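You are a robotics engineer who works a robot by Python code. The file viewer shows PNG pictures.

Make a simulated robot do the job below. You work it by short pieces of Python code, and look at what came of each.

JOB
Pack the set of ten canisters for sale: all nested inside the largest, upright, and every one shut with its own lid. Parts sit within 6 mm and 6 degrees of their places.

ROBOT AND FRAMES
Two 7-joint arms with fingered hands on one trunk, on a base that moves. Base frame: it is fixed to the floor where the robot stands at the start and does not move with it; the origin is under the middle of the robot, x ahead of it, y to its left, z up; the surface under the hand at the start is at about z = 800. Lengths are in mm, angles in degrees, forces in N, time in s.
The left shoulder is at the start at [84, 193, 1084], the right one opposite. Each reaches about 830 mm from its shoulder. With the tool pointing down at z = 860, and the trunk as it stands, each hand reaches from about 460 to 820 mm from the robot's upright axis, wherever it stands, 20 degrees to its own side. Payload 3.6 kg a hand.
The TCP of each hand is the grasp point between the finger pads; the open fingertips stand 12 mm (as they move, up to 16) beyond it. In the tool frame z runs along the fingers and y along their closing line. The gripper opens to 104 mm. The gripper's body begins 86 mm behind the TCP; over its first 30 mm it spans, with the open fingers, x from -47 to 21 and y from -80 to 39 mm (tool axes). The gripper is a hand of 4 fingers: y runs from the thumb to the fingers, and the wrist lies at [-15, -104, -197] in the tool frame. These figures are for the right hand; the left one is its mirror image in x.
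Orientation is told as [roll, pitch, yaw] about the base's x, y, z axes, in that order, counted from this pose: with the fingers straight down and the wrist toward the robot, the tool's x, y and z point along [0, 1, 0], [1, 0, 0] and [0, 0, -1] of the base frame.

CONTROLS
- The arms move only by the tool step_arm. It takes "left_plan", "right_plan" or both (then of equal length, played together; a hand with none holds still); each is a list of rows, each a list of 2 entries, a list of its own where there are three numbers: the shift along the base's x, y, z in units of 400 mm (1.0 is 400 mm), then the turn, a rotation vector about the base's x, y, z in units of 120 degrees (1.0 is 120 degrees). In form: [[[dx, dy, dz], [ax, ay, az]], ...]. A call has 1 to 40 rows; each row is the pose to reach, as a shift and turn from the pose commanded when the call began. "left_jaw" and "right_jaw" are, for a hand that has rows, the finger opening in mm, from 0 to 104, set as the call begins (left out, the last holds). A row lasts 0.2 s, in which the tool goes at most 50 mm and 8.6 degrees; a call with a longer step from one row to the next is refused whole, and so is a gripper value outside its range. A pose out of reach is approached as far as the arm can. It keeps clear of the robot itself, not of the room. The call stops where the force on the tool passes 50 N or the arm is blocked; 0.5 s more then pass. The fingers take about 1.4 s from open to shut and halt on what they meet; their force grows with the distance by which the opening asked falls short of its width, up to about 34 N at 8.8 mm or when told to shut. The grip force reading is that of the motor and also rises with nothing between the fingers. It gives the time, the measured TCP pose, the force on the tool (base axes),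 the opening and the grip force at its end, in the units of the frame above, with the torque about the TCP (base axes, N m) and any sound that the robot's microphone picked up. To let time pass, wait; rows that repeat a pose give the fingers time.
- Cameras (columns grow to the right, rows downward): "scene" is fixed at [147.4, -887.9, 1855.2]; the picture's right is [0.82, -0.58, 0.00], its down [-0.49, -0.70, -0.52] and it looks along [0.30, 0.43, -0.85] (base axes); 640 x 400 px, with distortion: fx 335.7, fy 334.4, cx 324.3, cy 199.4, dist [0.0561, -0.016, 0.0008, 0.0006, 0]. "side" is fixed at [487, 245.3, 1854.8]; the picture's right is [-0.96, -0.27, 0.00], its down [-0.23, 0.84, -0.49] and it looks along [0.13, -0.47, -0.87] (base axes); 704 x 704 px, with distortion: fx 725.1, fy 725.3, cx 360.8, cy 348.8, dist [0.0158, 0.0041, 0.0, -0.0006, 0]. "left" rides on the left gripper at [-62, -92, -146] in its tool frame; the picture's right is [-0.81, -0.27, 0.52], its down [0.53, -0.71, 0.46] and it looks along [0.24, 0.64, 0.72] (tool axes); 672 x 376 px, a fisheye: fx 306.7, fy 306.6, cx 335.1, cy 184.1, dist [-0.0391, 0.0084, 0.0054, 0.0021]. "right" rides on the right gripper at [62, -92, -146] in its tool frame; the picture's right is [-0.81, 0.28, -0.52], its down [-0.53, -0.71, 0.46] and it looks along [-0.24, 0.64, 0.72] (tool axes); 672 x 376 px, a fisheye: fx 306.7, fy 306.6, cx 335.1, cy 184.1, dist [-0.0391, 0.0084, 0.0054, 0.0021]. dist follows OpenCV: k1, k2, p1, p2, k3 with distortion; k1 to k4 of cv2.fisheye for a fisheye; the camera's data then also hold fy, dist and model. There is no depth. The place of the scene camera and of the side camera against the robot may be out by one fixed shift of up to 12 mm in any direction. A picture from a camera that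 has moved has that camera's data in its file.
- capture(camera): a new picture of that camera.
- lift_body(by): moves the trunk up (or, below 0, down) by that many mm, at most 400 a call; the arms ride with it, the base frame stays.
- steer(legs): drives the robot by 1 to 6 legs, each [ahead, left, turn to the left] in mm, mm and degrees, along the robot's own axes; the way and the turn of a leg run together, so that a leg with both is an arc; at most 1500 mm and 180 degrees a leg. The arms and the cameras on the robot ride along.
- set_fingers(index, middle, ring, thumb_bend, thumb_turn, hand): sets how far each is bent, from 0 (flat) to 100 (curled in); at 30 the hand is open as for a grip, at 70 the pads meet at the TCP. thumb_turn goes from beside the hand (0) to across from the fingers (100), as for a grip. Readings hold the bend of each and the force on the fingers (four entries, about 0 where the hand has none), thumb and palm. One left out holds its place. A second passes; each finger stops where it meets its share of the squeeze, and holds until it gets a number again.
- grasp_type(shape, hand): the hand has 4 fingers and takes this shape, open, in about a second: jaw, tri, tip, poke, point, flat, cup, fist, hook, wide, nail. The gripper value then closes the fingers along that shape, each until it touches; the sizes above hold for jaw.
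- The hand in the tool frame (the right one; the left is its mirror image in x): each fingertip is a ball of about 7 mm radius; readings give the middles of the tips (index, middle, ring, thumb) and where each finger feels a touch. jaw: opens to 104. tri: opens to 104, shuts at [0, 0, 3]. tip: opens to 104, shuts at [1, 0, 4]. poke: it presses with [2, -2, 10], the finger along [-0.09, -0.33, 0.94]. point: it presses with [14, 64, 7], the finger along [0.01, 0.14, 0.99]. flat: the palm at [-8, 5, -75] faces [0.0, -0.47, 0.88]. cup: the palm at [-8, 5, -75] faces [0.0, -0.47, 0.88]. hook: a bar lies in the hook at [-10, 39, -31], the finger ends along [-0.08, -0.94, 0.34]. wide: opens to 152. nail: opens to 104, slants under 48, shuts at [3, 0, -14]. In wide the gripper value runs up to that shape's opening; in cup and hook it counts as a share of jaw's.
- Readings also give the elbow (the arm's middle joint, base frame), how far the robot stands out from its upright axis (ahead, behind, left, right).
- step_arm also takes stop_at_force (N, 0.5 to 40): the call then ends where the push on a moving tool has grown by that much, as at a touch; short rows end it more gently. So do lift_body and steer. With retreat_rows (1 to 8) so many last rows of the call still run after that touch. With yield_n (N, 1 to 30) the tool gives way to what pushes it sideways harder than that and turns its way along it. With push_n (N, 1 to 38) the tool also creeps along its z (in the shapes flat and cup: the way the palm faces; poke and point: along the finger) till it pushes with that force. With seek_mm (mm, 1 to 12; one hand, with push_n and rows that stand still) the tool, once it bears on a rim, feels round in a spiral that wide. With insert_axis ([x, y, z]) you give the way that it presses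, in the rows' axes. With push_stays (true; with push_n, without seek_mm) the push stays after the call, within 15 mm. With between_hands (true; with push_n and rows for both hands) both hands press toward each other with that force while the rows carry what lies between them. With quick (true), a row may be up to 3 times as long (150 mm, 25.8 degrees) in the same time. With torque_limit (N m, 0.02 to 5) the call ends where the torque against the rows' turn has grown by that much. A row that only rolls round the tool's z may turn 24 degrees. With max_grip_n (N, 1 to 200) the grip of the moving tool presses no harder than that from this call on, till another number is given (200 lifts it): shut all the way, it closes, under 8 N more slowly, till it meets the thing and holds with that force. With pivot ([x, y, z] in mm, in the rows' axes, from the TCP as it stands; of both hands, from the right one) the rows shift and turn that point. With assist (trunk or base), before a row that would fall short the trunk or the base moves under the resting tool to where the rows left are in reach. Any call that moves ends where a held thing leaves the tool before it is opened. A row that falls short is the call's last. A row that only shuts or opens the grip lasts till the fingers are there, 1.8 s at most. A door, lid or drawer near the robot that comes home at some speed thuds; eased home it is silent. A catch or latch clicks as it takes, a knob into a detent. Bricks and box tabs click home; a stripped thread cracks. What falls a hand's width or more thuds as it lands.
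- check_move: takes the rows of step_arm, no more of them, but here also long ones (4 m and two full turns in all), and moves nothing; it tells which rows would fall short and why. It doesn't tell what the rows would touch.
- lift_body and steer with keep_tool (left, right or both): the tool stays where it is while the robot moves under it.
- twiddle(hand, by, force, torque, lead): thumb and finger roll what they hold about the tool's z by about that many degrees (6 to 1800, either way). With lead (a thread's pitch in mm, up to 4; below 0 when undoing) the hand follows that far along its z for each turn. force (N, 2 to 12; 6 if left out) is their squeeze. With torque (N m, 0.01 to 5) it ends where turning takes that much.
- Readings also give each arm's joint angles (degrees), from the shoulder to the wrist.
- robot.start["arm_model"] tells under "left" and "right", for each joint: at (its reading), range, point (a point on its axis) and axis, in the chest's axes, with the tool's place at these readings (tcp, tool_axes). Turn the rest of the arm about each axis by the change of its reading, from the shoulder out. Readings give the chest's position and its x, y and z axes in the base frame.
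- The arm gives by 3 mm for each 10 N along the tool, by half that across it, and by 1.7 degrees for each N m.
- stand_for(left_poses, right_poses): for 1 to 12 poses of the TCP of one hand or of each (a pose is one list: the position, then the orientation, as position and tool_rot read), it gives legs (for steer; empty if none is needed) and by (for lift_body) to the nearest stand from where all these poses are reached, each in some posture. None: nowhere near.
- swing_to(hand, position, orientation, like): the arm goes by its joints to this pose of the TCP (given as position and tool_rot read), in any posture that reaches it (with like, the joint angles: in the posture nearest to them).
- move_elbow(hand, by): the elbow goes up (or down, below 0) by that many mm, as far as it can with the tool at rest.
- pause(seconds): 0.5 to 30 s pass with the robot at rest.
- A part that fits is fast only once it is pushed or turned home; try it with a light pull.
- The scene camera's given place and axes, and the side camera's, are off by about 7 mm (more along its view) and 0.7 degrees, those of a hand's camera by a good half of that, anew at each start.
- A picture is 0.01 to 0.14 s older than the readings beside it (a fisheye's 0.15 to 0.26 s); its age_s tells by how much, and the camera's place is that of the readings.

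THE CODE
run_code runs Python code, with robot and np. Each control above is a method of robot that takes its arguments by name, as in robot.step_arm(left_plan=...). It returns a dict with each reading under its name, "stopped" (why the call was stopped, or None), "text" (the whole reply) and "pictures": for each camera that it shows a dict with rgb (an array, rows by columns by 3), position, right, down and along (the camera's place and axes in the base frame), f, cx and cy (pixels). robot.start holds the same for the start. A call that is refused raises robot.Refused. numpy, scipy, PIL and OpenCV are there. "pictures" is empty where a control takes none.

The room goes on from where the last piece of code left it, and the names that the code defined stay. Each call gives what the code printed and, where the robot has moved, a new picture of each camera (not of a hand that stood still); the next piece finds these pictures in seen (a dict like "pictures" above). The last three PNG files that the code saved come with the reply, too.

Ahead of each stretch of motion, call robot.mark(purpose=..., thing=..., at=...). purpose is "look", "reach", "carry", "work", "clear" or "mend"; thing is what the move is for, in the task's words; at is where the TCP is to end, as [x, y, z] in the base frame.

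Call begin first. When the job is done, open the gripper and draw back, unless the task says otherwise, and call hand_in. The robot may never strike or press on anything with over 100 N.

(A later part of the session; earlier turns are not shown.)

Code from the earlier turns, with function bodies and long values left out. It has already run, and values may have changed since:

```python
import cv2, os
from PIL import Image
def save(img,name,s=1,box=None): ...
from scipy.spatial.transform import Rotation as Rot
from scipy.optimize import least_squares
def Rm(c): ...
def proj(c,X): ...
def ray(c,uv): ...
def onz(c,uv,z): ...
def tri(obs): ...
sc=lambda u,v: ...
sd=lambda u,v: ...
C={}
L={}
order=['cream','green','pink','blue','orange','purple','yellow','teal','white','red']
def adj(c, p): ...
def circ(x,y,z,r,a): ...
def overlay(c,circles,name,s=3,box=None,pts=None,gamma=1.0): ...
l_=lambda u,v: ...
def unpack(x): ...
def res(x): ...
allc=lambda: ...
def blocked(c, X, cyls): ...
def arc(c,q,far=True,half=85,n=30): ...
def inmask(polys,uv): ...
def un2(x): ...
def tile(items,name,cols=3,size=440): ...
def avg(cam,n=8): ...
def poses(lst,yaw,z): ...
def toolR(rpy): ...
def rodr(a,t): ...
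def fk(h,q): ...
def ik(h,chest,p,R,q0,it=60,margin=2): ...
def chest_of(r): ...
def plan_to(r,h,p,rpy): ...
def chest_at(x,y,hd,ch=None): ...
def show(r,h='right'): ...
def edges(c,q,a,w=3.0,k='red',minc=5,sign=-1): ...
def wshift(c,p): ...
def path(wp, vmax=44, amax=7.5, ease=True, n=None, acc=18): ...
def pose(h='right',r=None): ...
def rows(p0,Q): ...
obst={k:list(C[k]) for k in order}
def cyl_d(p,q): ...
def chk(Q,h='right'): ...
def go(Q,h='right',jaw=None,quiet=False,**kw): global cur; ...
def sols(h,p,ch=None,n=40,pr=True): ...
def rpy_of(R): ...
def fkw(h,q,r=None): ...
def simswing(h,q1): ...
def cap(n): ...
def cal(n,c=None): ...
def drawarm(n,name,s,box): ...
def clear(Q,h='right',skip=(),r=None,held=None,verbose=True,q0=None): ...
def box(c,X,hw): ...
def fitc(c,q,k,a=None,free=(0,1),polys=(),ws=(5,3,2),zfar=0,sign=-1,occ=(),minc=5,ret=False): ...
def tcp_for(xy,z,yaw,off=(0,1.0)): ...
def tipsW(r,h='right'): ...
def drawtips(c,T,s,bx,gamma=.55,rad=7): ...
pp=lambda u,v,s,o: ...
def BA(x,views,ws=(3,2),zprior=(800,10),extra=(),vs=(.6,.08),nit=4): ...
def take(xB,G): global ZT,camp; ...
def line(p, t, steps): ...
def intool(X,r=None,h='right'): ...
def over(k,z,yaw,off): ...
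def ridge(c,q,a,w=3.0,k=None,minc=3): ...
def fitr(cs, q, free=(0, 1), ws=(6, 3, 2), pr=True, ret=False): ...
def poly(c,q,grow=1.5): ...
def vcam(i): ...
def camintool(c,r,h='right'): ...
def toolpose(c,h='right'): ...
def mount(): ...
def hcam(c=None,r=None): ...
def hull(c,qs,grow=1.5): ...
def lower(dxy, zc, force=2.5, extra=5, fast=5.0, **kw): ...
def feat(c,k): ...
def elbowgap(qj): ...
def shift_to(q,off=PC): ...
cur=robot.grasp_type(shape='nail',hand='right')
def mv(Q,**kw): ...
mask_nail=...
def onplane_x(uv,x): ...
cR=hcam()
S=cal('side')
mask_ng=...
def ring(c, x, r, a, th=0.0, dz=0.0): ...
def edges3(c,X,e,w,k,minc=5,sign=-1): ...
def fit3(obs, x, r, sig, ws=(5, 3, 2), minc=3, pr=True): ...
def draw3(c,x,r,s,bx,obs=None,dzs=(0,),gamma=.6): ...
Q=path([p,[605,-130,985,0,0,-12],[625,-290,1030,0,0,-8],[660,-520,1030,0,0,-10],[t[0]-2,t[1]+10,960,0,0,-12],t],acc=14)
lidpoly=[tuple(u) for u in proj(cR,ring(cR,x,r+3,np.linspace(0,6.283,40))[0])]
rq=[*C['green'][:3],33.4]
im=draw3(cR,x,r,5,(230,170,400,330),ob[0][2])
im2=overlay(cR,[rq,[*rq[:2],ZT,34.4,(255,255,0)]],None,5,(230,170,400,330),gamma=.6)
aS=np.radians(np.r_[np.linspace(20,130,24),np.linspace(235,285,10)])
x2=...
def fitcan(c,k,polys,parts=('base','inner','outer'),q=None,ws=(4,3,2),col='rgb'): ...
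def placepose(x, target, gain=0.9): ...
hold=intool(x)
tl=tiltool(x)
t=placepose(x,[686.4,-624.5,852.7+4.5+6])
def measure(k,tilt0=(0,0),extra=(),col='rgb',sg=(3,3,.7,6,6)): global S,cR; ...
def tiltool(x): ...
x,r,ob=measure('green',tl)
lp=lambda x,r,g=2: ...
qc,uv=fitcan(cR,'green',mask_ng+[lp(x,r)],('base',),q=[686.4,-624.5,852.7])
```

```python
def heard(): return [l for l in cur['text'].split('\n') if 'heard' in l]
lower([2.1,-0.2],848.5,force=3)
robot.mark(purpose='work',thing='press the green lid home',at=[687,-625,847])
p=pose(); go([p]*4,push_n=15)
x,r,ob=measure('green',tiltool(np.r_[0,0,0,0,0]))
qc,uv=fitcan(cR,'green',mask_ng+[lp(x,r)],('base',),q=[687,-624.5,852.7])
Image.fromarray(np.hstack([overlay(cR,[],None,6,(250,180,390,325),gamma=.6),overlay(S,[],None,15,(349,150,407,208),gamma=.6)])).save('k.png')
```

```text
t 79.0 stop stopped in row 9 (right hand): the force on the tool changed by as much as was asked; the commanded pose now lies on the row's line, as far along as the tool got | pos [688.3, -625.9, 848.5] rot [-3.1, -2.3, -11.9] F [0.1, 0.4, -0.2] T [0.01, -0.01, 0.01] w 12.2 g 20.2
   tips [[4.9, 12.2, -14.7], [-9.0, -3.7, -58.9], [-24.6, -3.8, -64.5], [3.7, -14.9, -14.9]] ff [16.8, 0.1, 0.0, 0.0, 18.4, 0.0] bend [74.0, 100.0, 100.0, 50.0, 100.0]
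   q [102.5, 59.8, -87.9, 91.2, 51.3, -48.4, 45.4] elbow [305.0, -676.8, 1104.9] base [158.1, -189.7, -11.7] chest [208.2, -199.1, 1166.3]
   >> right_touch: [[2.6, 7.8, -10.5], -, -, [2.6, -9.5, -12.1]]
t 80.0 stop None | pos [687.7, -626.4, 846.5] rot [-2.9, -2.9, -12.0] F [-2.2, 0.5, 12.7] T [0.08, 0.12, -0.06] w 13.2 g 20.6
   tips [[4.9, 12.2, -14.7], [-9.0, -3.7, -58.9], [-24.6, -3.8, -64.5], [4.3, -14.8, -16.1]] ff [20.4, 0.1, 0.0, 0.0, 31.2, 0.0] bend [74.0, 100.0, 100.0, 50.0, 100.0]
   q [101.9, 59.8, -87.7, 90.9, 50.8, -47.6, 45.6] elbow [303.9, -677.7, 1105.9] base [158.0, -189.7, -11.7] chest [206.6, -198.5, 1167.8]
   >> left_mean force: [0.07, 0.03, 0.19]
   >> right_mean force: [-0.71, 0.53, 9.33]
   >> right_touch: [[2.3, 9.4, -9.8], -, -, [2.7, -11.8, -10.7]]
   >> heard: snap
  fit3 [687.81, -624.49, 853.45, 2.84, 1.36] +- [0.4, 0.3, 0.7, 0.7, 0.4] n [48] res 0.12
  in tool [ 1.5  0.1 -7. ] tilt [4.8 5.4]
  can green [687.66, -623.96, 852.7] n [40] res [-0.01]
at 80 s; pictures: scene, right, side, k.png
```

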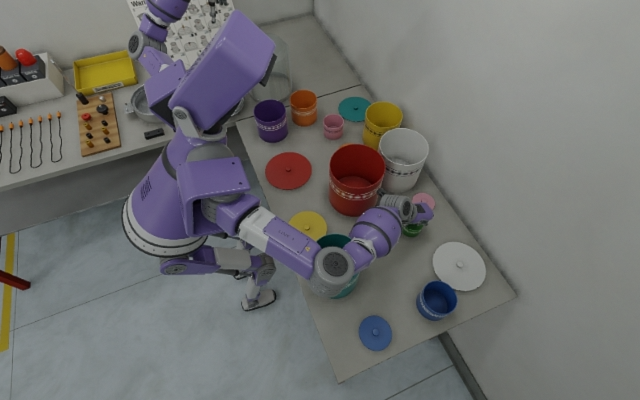

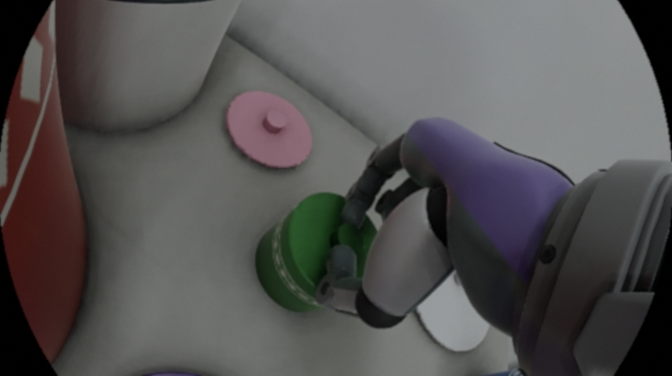

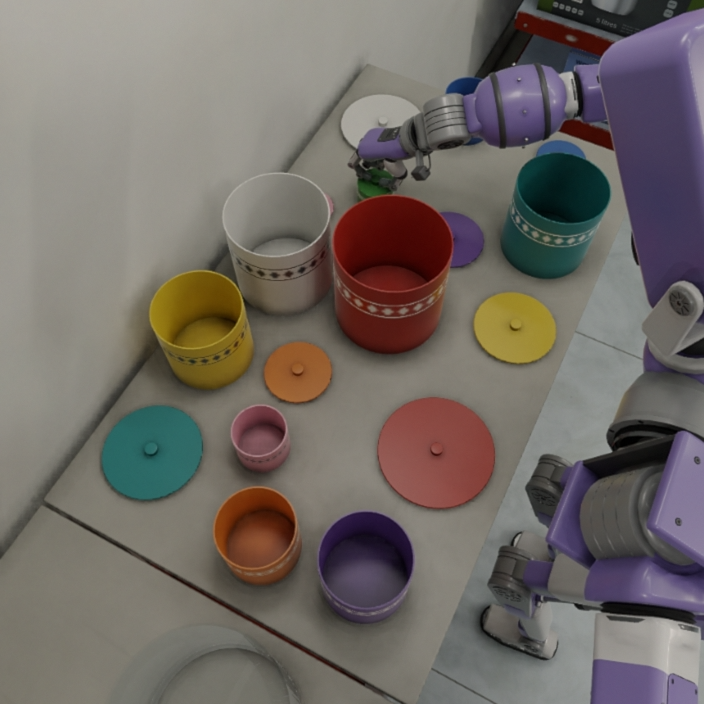

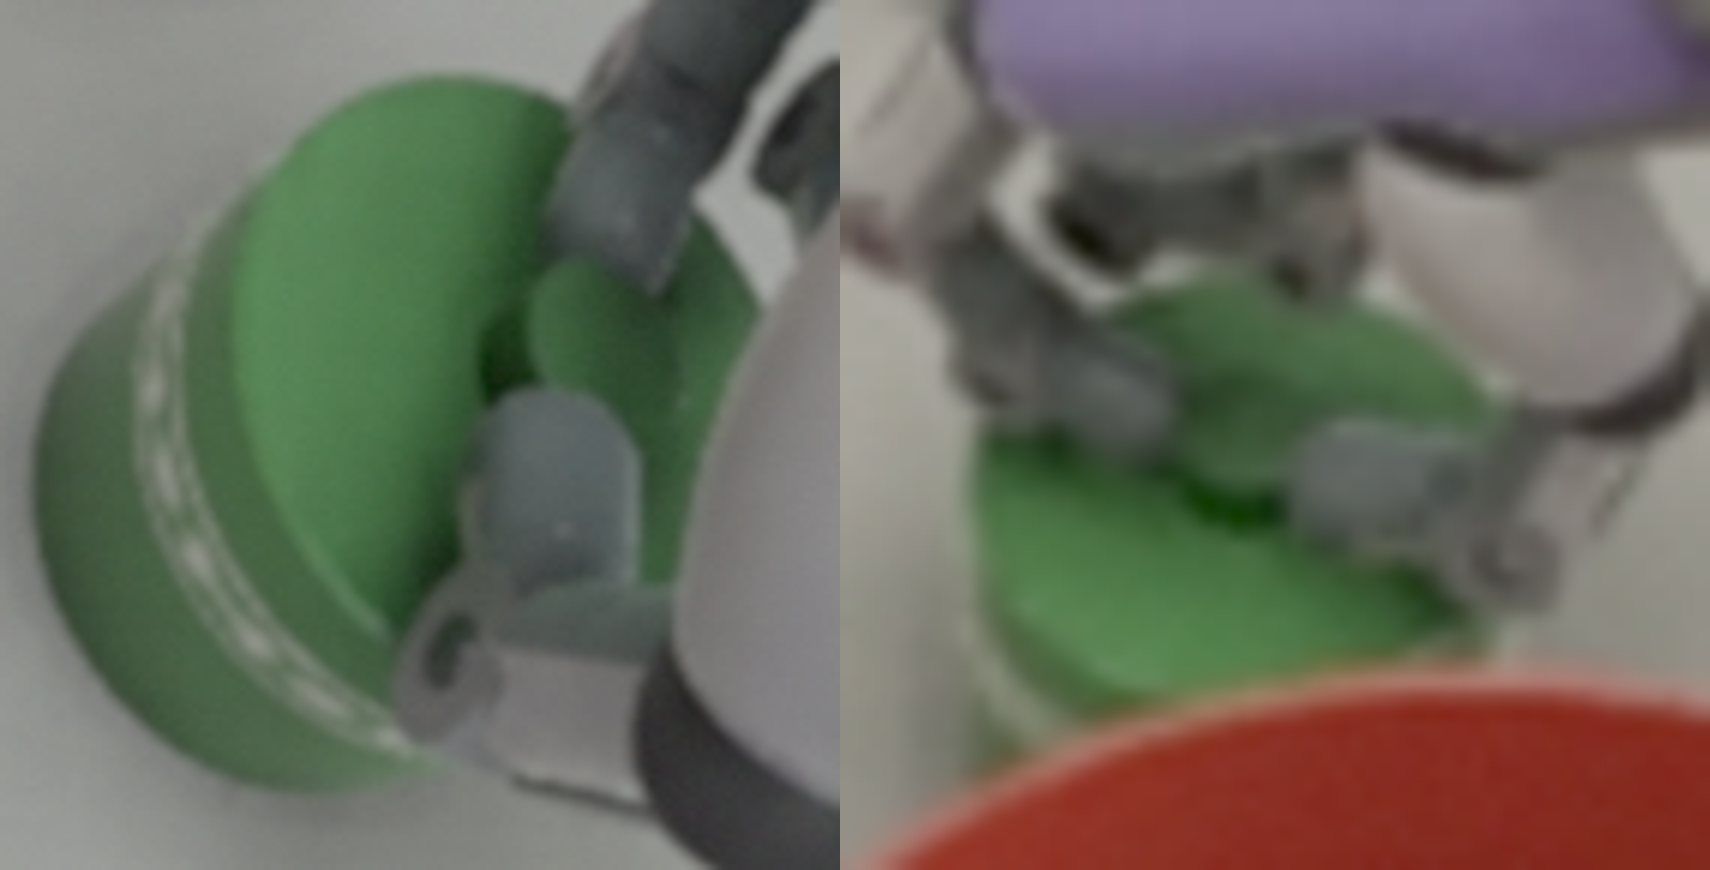

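```python
X,e=tri([(cR,pp(450,650,6,(250,180))),(S,pp(660,565,15,(349,150)))]); print('thumb IP',intool(X),e, 'height over lid top',X[2]-855)
print(onplane_x(pp(450,650,6,(250,180)),10))
robot.mark(purpose='carry',thing='shut green canister, into the pink one',at=[729,-108,850])
p=pose(); mv([p+[0,0,z,0,0,0] for z in(5,11,18,24)])
def meascan(k,sg=(2,2,.8,6,6),extra=(),col='rgb',side=None,x0=None):
    # pose of the shut canister that hangs from the knob: lid's top edge and the base's near edge
    global cR,S
    i=order.index(k); r=27.5+7.0*i; H=C[k][2]-ZT+2.3; cR=hcam(); S=cal('side'); p=pose(); R=toolR(p[3:])
    if x0 is None: x0=np.r_[p[:3]+R@hold,0,0]
    obs=[(cR,col,mask_ng+list(extra),None,0,0),(cR,col,mask_ng+list(extra),arc(cR,x0,False,70,50),0,H)]
    if side: obs+=[(S,col,list(side[1:]),arc(S,x0,False,side[0],30),0,H)]
    x,ob=fit3(obs,x0,r,sg,ws=(5,3,2)); b=x[:3]-H*Rot.from_rotvec(np.radians([x[3],x[4],0])).apply([0,0,1.])
    print('  in tool',intool(x),'tilt',tiltool(x),'bottom',b); return x,r,H,b,ob
hold=np.array([1.2,-.2,-7.3])
x,r,H,b,ob=meascan('green')
Image.fromarray(np.hstack([draw3(cR,x,r,6,(250,180,390,325),np.vstack([o[2] for o in ob[:2]]),(0,H)),draw3(S,x,r,15,(349,150,407,208),None,(0,H))])).save('k.png')
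```

```text
thumb IP [  9.7 -36.8 -24.4] [array([ 0.9, -0.7]), array([0.2, 0.3])] height over lid top 13.441658244181667
[ 10.  -37.3 -24.2]
t 81.2 stop None | pos [686.1, -627.0, 863.4] rot [-3.0, -2.8, -11.9] F [0.3, 0.1, -1.5] T [-0.01, -0.02, -0.03] w 12.6 g 19.7
   tips [[4.9, 12.2, -14.7], [-9.0, -3.7, -58.9], [-24.6, -3.8, -64.5], [4.1, -14.9, -14.9]] ff [16.8, 0.0, 0.0, 0.0, 18.0, 0.0] bend [74.0, 100.0, 100.0, 50.0, 100.0]
   q [103.4, 60.9, -86.7, 92.5, 52.5, -49.9, 44.3] elbow [298.8, -680.0, 1111.2] base [158.1, -189.7, -11.7] chest [208.5, -199.2, 1166.2]
   >> right_touch: [[4.4, 9.0, -9.9], -, -, [3.2, -10.1, -12.1]]
  fit3 [686.71, -625.48, 868.4, 1.33, -1.86] +- [0.2, 0.1, 0.3, 0.1, 0.2] n [47, 45] res 0.15
  in tool [ 1.4  0.5 -5.1] tilt [1.3 4.7] bottom [ 688.4 -624.3  817. ]
at 81 s; pictures: scene, right, side, k.png
```

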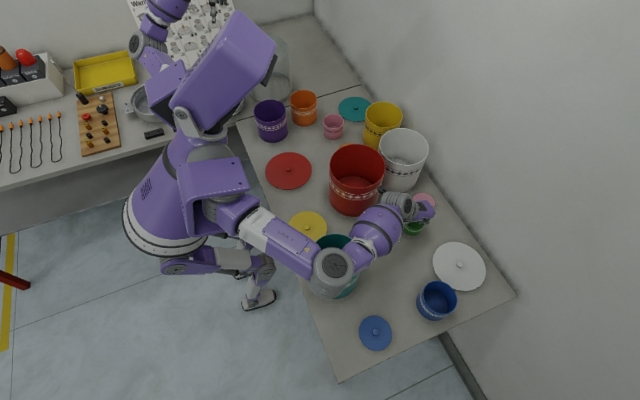

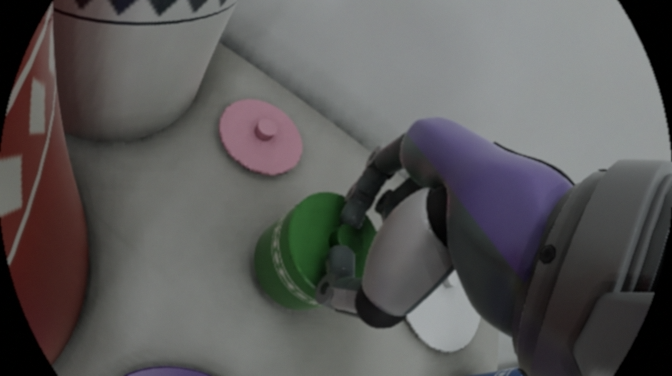

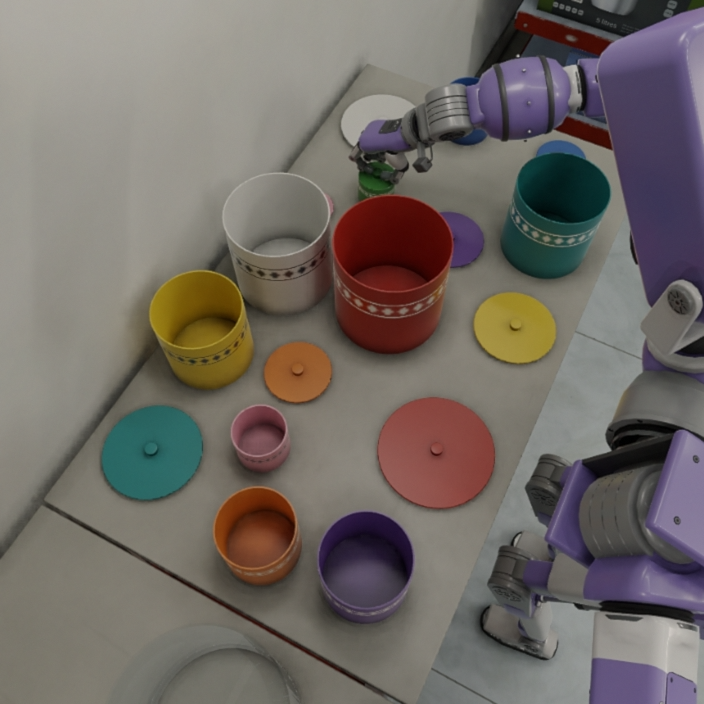

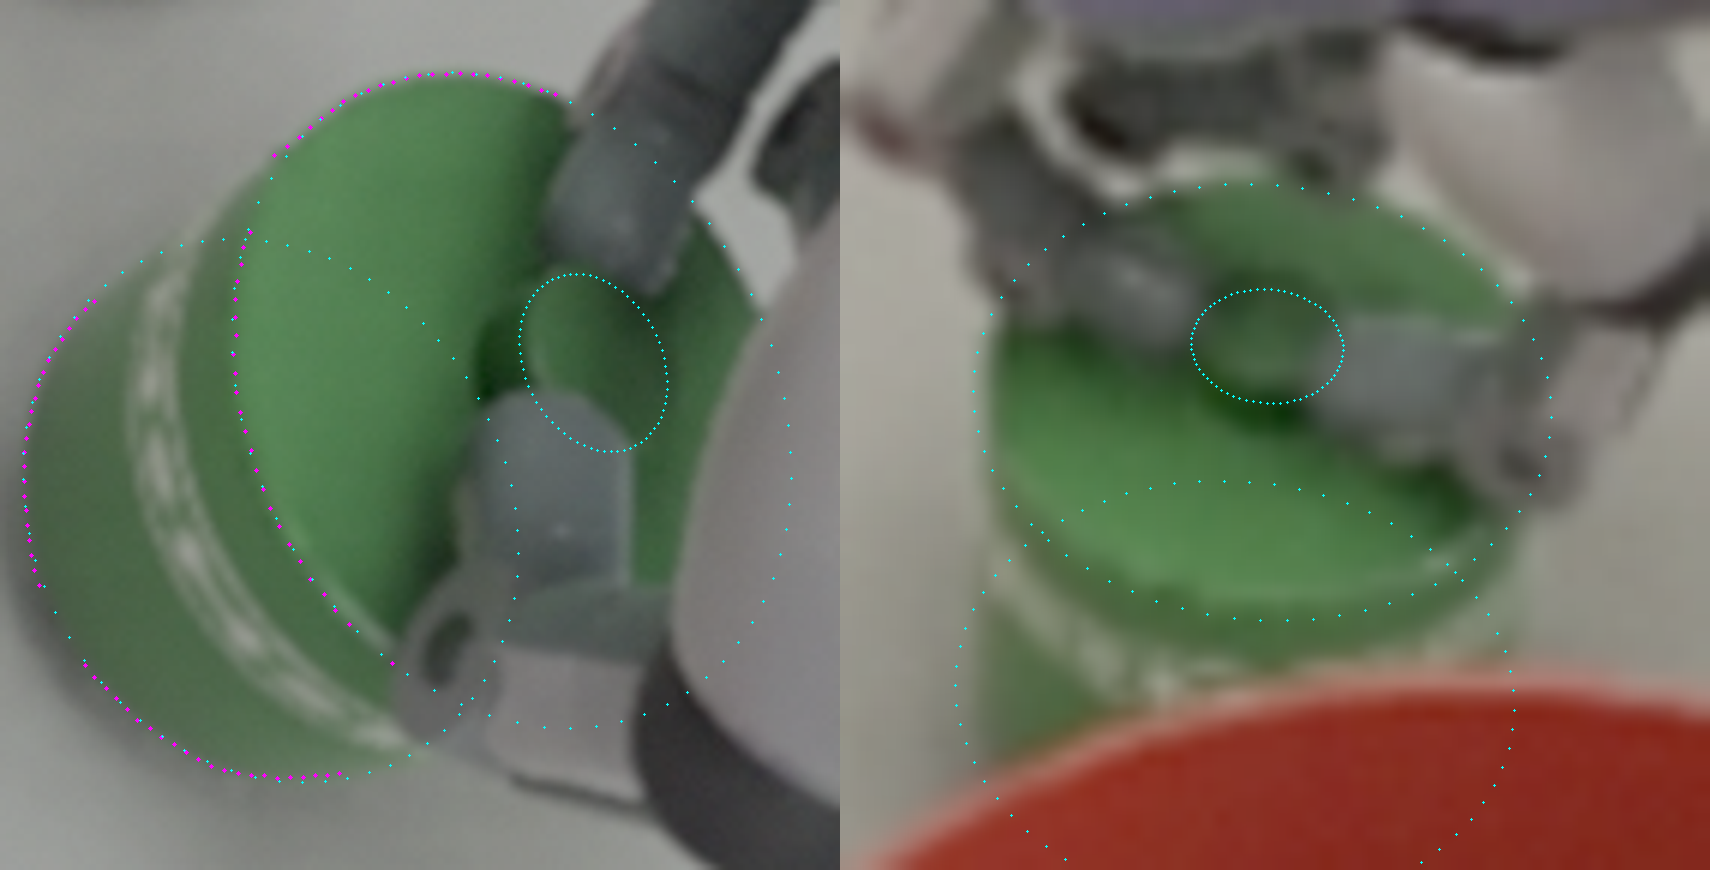

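```python
del obst['green']
RAD=lambda k:27.0+7.0*order.index(k)
def yawed(p,dy): return rpy_of(Rot.from_euler('z',dy,degrees=True).as_matrix()@toolR(p[3:]))
p=pose(); o=p[3:]
t=np.r_[C['pink'][0]-0.5,C['pink'][1]-1.5,C['pink'][2]+44.5+24,o]
Q=path([p,[688,-610,1010,*o],[697,-520,1068,*o],[715,-290,1068,*o],[t[0]-1,t[1]-15,1000,*o],t],acc=12)
clear(Q,held=(35,46)); chk(Q); clear(np.vstack([Q,[t-[0,0,70,0,0,0]]]),skip=['pink'])
```

```text
rows 21 ikerr 0.2 {'hand': (32, 'red', 0), 'fore': (68, 'teal', 0), 'upper': (116, 'teal', 0), 'held': (22, 'pink', 20)} q [117. -14. -93.  70.  49. -86.  85.] elbow [ 497. -353. 1147.]
check: every row is in reach
rows 22 ikerr 0.2 {'fore': (59, 'red', 21), 'upper': (107, 'red', 21), 'hand': (32, 'red', 0)} q [111. -15. -99.  66.  45. -80.  88.] elbow [ 492. -347. 1109.]
at 81 s; pictures: scene, side
```

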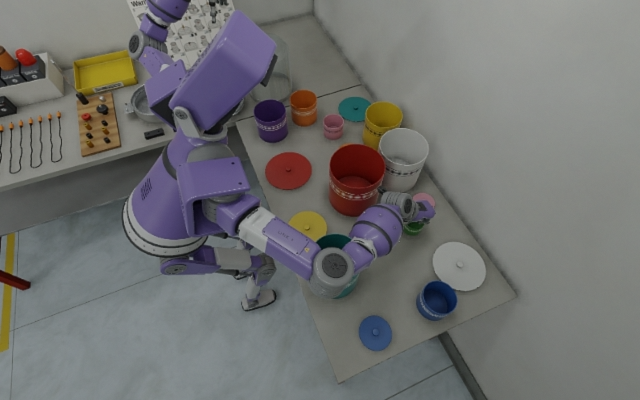

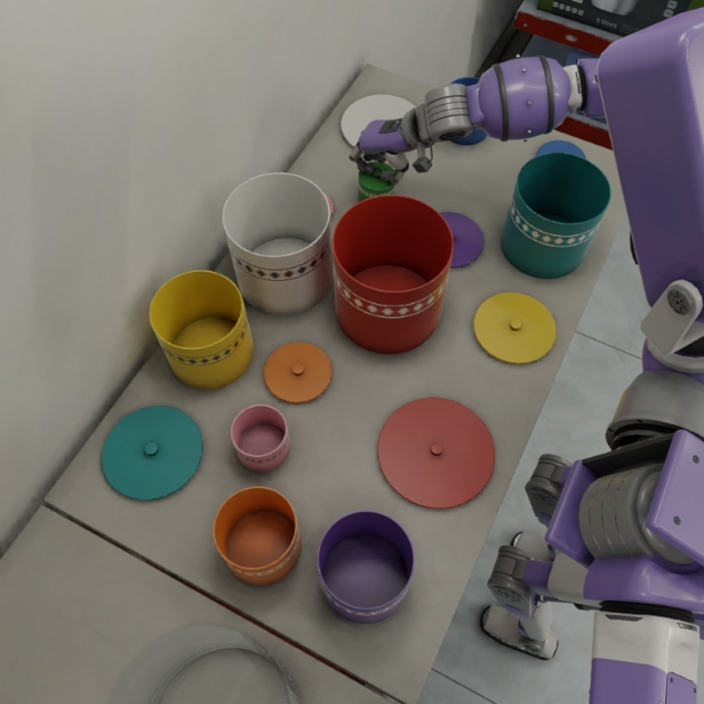

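```python
mv(Q)
def meascan(k,sg=(2,2,.6,6,6),extra=(),col='rgb',x0=None):
    global cR,S
    r=RAD(k); H=C[k][2]-ZT+2.3; cR=hcam(); S=cal('side'); p=pose(); R=toolR(p[3:])
    if x0 is None: x0=np.r_[p[:3]+R@hold,0,0]
    obs=[(cR,col,mask_ng+list(extra),None,0,0),(cR,col,mask_ng+list(extra),arc(cR,x0,False,70,50),0,H-.5)]
    x,ob=fit3(obs,x0,r,sg,ws=(6,3,2)); b=x[:3]-H*Rot.from_rotvec(np.radians([x[3],x[4],0])).apply([0,0,1.])
    print('  in tool',intool(x),'tilt',tiltool(x),'bottom',b); return x,r,H,b,ob
def canpoly(c,x,r,H,g=2):
    a=np.linspace(0,6.283,40); return [tuple(u) for u in cv2.convexHull(np.vstack([proj(c,ring(c,x,r+g,a,0,d)[0]) for d in(0,H)]).astype(np.float32))[:,0]]
def fitcan(c,k,polys,parts=('base','inner','outer'),q=None,ws=(4,3,2),col='rgb'):
    q=np.array(q if q is not None else C[k][:3],float); ro=RAD(k); ri=ro-2.1; q0=q.copy()
    circs={'base':(ZT+.5-q[2],ro,arc(c,q,False,75,40)),'inner':(0,ri,arc(c,q,False,150,70)),'outer':(0,ro,arc(c,q,True,100,50))}
    for w in ws:
        ob=[]
        for n in parts:
            dz,r,a=circs[n]; X=circ(q[0],q[1],q[2]+dz,r,a); uv,nn,ok=edges3(c,X,np.c_[np.cos(a),np.sin(a),0*a],w,col,4); ok&=~inmask(polys,uv); ob.append((dz,r,a[ok],uv[ok],nn[ok]))
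        f=lambda p:np.concatenate([((proj(c,circ(p[0],p[1],q[2]+dz,r,a))-uv)*nn).sum(1) for dz,r,a,uv,nn in ob if len(a)]+[0.4*(p-q0[:2])/3])
        s=least_squares(f,q[:2],loss='cauchy',f_scale=.5); q[:2]=s.x
    print('  can',k,np.round(q,2).tolist(),'n',[len(o[2]) for o in ob],'res',[round(float(np.median(((proj(c,circ(q[0],q[1],q[2]+dz,r,a))-uv)*nn).sum(1))),2) for dz,r,a,uv,nn in ob if len(a)])
    return q,np.vstack([o[3] for o in ob])
def showin(x,r,H,k,qc,pts,name='k.png'):
    X=np.vstack([proj(cR,circ(*qc,RAD(k),np.linspace(0,6.3,20))),proj(cR,circ(*qc[:2],ZT,RAD(k),np.linspace(0,6.3,20))),proj(cR,ring(cR,x,r,np.linspace(0,6.3,20))[0])])
    lo=np.maximum(X.min(0)-8,0);hi=np.minimum(X.max(0)+8,[672,376]); w=int(max(hi-lo)); bx=(int(lo[0]),int(lo[1]),int(lo[0])+w,int(lo[1])+w); s=840/w
    ims=[]
    for c,b,sc_,pt in((cR,bx,s,pts),(S,None,None,None)):
        if b is None:
            u=proj(c,(np.array(qc)+x[:3])/2-[0,0,10])[0]; hw=int(max(RAD(k)*1.5,abs(x[2]-qc[2])*.5+RAD(k))*c['f']/np.linalg.norm(c['position']-qc)); b=(int(u[0])-hw,int(u[1])-hw,int(u[0])+hw,int(u[1])+hw); sc_=840/(2*hw)
        im=draw3(c,x,r,sc_,b,pt,(0,H) if H else (0,))
        for z,rr in((qc[2],RAD(k)-2.1),(ZT,RAD(k))):
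            for u in (proj(c,circ(qc[0],qc[1],z,rr,np.linspace(0,6.283,70)))+.5-b[:2])*sc_-.5: cv2.circle(im,(int(u[0]),int(u[1])),1,(255,255,0),-1)
        ims.append(cv2.resize(im,(840,840)))
    Image.fromarray(np.hstack(ims)).save(name)
x,r,H,b,ob=meascan('green')
qc,uv=fitcan(cR,'pink',mask_ng+[canpoly(cR,x,r,H)]); fitcan(cR,'pink',mask_ng+[canpoly(cR,x,r,H)],('base',))
showin(x,r,H,'pink',qc,np.vstack([uv]+[o[2] for o in ob]))
```

```text
t 86.0 stop None | pos [732.6, -107.6, 938.4] rot [-2.9, -2.6, -11.9] F [0.0, -0.5, -0.8] T [-0.01, -0.01, -0.04] w 12.3 g 19.8
   tips [[4.7, 12.0, -14.4], [-9.0, -3.7, -58.9], [-24.6, -3.8, -64.5], [4.9, -14.8, -15.3]] ff [16.2, 0.0, 0.0, 0.0, 17.3, 0.1] bend [74.0, 100.0, 100.0, 50.0, 100.0]
   q [117.1, -14.3, -93.2, 67.7, 49.6, -84.9, 84.1] elbow [493.3, -350.7, 1147.7] base [158.1, -189.7, -11.7] chest [208.7, -199.3, 1169.2]
   >> right_touch: [[3.8, 8.3, -10.0], -, -, [2.9, -10.0, -12.8]]
  fit3 [733.75, -105.7, 943.74, 4.21, -0.48] +- [0.2, 0.1, 0.4, 0.1, 0.2] n [42, 49] res 0.22
  in tool [ 1.8  1.  -5.4] tilt [3.  7.1] bottom [ 734.2 -101.9  892.4]
  can pink [728.52, -106.31, 869.66] n [34, 38, 0] res [0.2, 0.01]
  can pink [728.13, -106.67, 869.66] n [36] res [-0.07]
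at 86 s; pictures: scene, right, side, k.png
```

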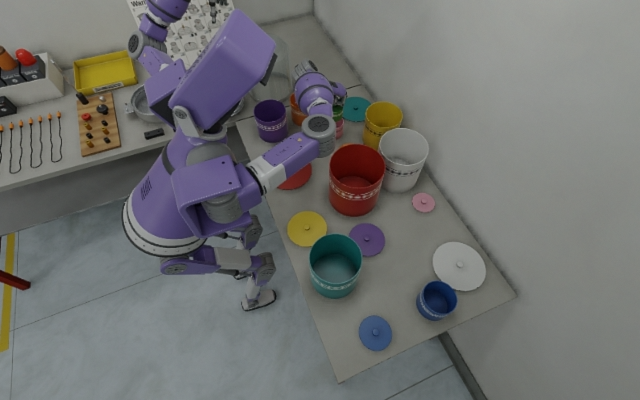

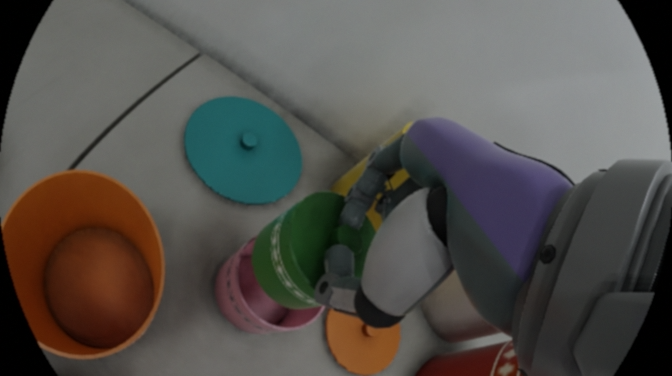

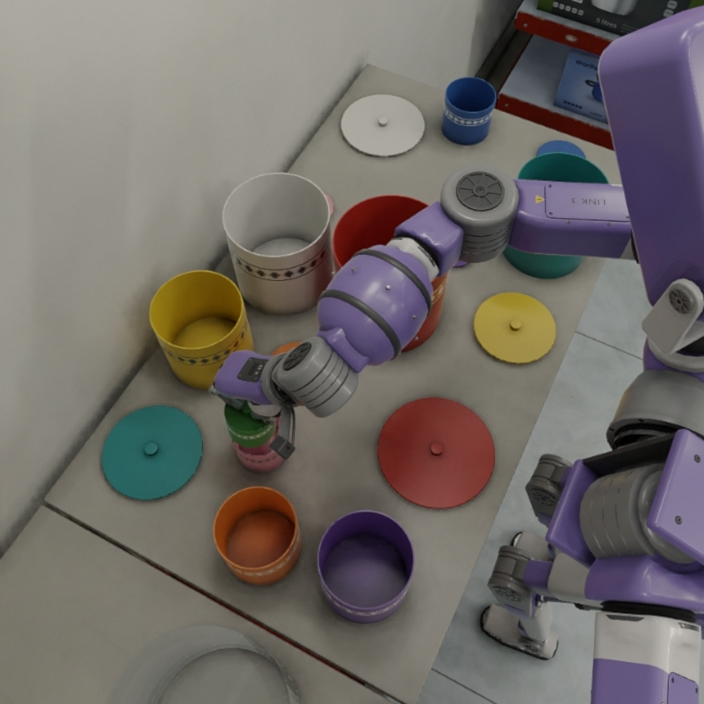

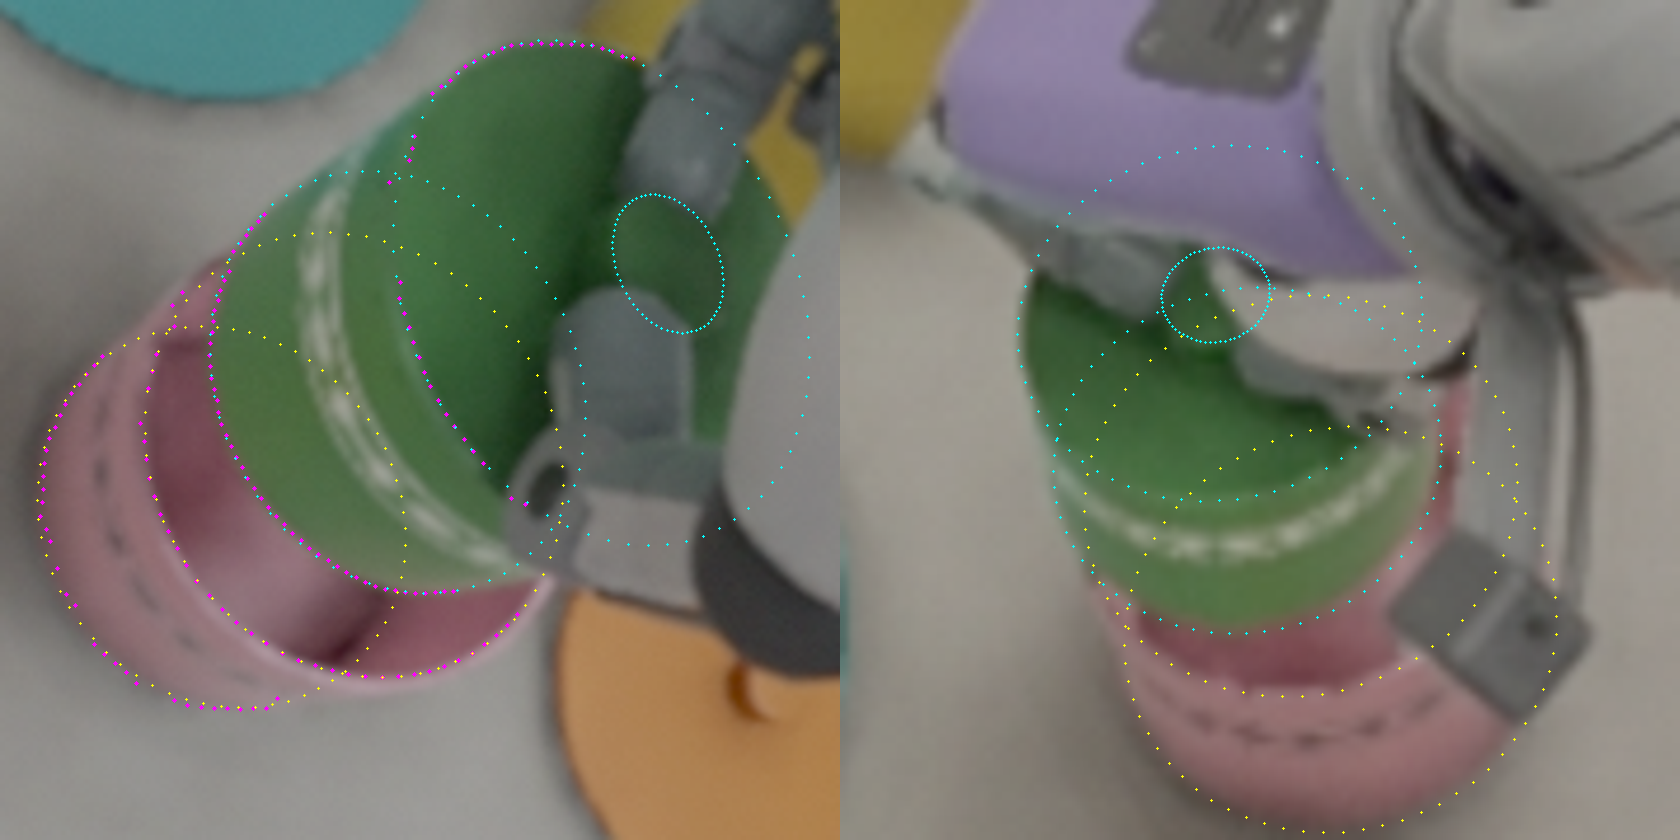

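```python
def lower2(t,zc,force=2.5,extra=5,fast=5.0,nk=3,**kw):
    # reach the lateral place and attitude of t in the first nk rows, then straight down to contact near zc
    p=pose(); D=p[2]-zc; st=[]; left=D-4
    while left>0.5:
        s=min(fast,max(1.5,left/2.5),left); st.append(s); left-=s
    st+=[1.2]*int((4+extra)/1.2); z=np.cumsum(st); k=np.clip(np.arange(1,len(z)+1)/nk,0,1)
    Q=p+np.outer(k,t-p); Q[:,2]=p[2]-z
    assert len(Q)<=40,len(Q)
    return go(Q,stop_at_force=force,**kw)
hold=intool(x); hold[2]=-6.3
t=placepose(x,[728.5,-106.4,ZT+2.3+H]); print(t)
lower2(t,t[2]+6,force=2,extra=9)
print('lid top now',pose()[2]+6.3,'seated',ZT+2.3+H)
cR=hcam(); S=cal('side'); p=pose(); x=np.r_[p[:3]+toolR(p[3:])@hold,0,0]
qc,uv=fitcan(cR,'pink',mask_ng,('base','outer'),q=qc); print(x)
showin(x,r,0,'pink',qc,uv)
```

```text
[ 727.3 -108.6  852.1   -6.7   -3.   -11.7]
t 91.3 stop stopped in row 24 (right hand): the force on the tool changed by as much as was asked; the commanded pose now lies on the row's line, as far along as the tool got | pos [725.9, -110.2, 858.4] rot [-6.6, -3.1, -11.7] F [-0.2, 0.0, 1.3] T [-0.01, 0.0, -0.01] w 12.3 g 19.7
   tips [[4.7, 12.0, -14.4], [-9.0, -3.7, -58.9], [-24.6, -3.8, -64.5], [4.9, -14.8, -15.3]] ff [16.3, 0.1, 0.0, 0.1, 18.8, 0.1] bend [74.0, 100.0, 100.0, 50.0, 100.0]
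   q [103.4, -16.3, -91.6, 63.4, 34.7, -85.8, 81.3] elbow [481.2, -334.3, 1078.5] base [158.1, -189.7, -11.7] chest [207.6, -200.0, 1167.2]
   >> right_touch: [[4.1, 7.8, -10.0], -, -, [4.8, -9.4, -11.5]]
lid top now 864.6999999999999 seated 857.3198605208819
  can pink [728.04, -107.03, 869.66] n [38, 7] res [0.1, 0.64]
[ 727.  -107.8  864.5    0.     0. ]
at 91 s; pictures: scene, right, side, k.png
```

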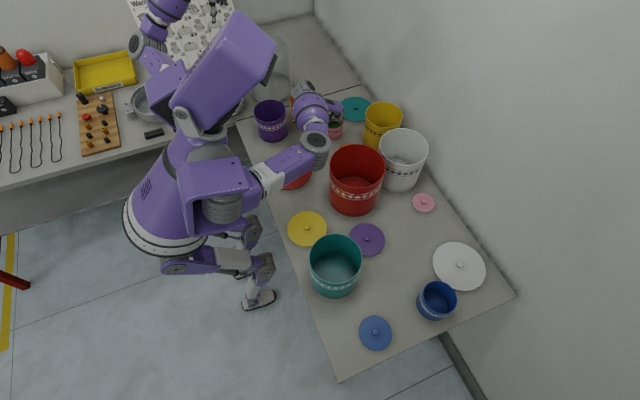

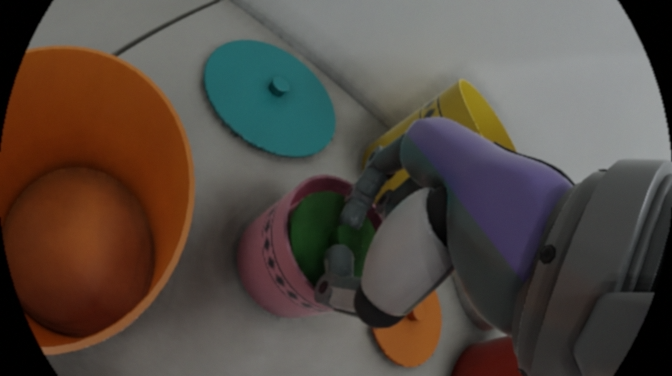

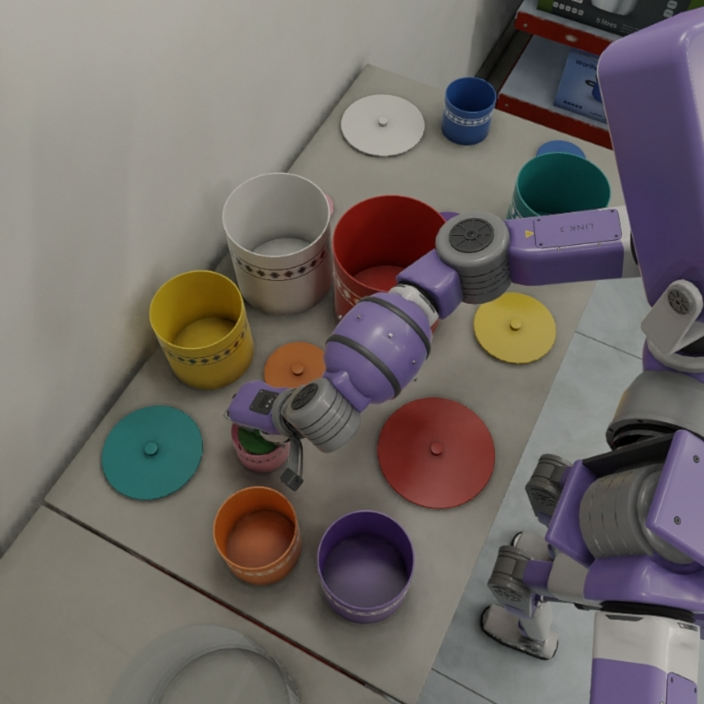

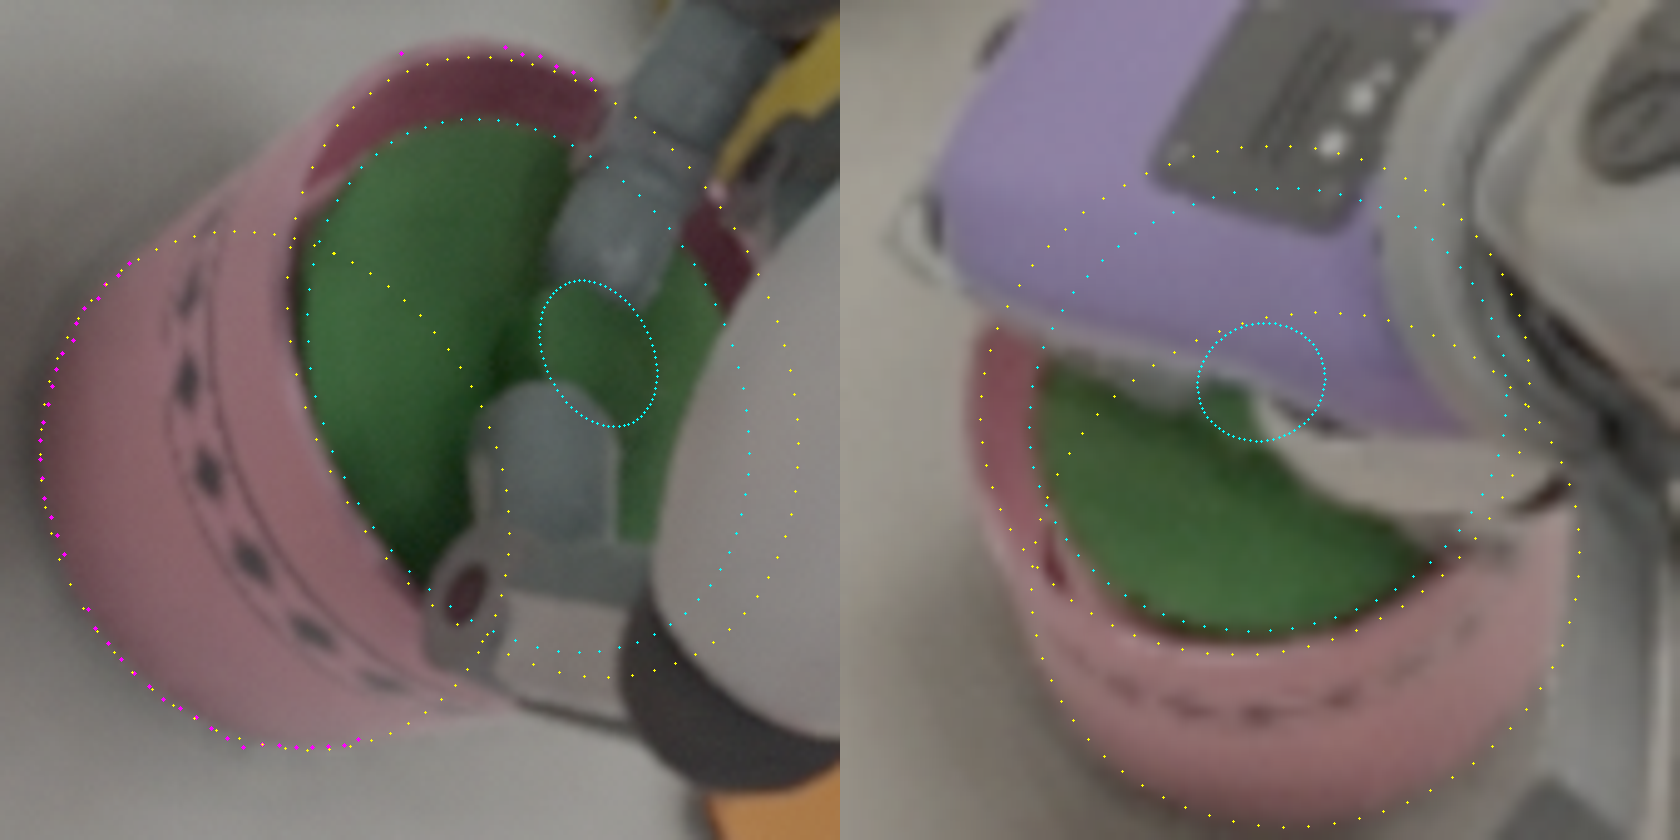

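```python
robot.mark(purpose='clear',thing='green canister in the pink one',at=[727,-109,915])
p=pose(); a=p+[.8,.7,1.5,0,0,0]
go([a,a,a],jaw=20)
p=pose(); mv(path([p,np.r_[p[:3]+[0,0,25],p[3:]],np.r_[p[:3]+[0,-4,60],-2,-1,-12]],acc=8),jaw=26)
cR=hcam(); S=cal('side')
def seated(k,k2,pr=True):
    # the shut canister k standing in k2: both rims seen from above
    zt=ZT+2.3+(C[k][2]-ZT+2.3); out=[]
    for c,polys in((cR,mask_nail),(S,[])):
        qc,uv=fitcan(c,k2,polys,('base','outer'),ws=(3,2)); 
        q=fitc(c,[qc[0],qc[1],zt,RAD(k)],'rgb',a=arc(c,qc,True,75,40),polys=polys,ws=(4,3,2) if c is cR else (2,1.5)); print('  offset',q[:2]-qc[:2]); out.append((qc,q,uv))
    return out
o=seated('green','pink'); showin(np.r_[o[0][1][:3],0,0],RAD('green'),0,'pink',o[0][0],o[0][2])
```

```text
t 92.3 stop None | pos [725.8, -109.1, 859.6] rot [-6.6, -3.1, -11.6] F [0.2, -1.2, 1.0] T [-0.04, 0.0, -0.01] w 20.0 g 0.1
   tips [[4.9, 15.8, -13.8], [-9.0, -3.7, -58.9], [-24.6, -3.8, -64.5], [5.5, -19.4, -15.1]] ff [0.0, 0.1, 0.0, 0.0, 0.4, 0.0] bend [73.0, 100.0, 100.0, 50.0, 100.0]
   q [103.5, -16.8, -91.5, 62.7, 34.7, -85.6, 81.1] elbow [481.1, -333.9, 1081.1] base [158.1, -189.7, -11.7] chest [207.7, -200.0, 1167.2]
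   >> left_mean force: [-0.25, -0.11, -0.37]
   >> right_mean force: [0.64, 0.27, -0.12]
   >> right_touch: [-, -, -, [4.1, -40.6, -10.8]]
t 93.9 stop None | pos [726.0, -114.8, 919.4] rot [-2.2, -1.0, -12.1] F [0.5, 0.0, -0.6] T [-0.02, -0.01, -0.01] w 26.1 g 0.1
   tips [[1.3, 19.3, -13.7], [-9.0, -3.8, -46.9], [-25.8, -7.0, -55.1], [2.3, -21.2, -14.8]] ff [0.0, 0.1, 0.1, 0.0, 0.0, 0.1] bend [71.0, 93.0, 95.0, 50.0, 100.0]
   q [108.5, -12.2, -85.2, 70.1, 40.2, -89.1, 80.3] elbow [494.4, -359.8, 1105.6] base [158.1, -189.7, -11.7] chest [207.8, -198.3, 1167.6]
  can pink [728.21, -106.8, 869.66] n [31, 0] res [-0.05]
  fit rgb [727.35, -104.35, 857.32, 34.0] n 40 res 0.14
  offset [-0.9  2.5]
  can pink [725.89, -107.45, 869.66] n [28, 46] res [0.84, 0.06]
  fit rgb [728.16, -105.12, 857.32, 34.0] n 34 res 0.07
  offset [2.3 2.3]
at 94 s; pictures: scene, right, side, k.png
```

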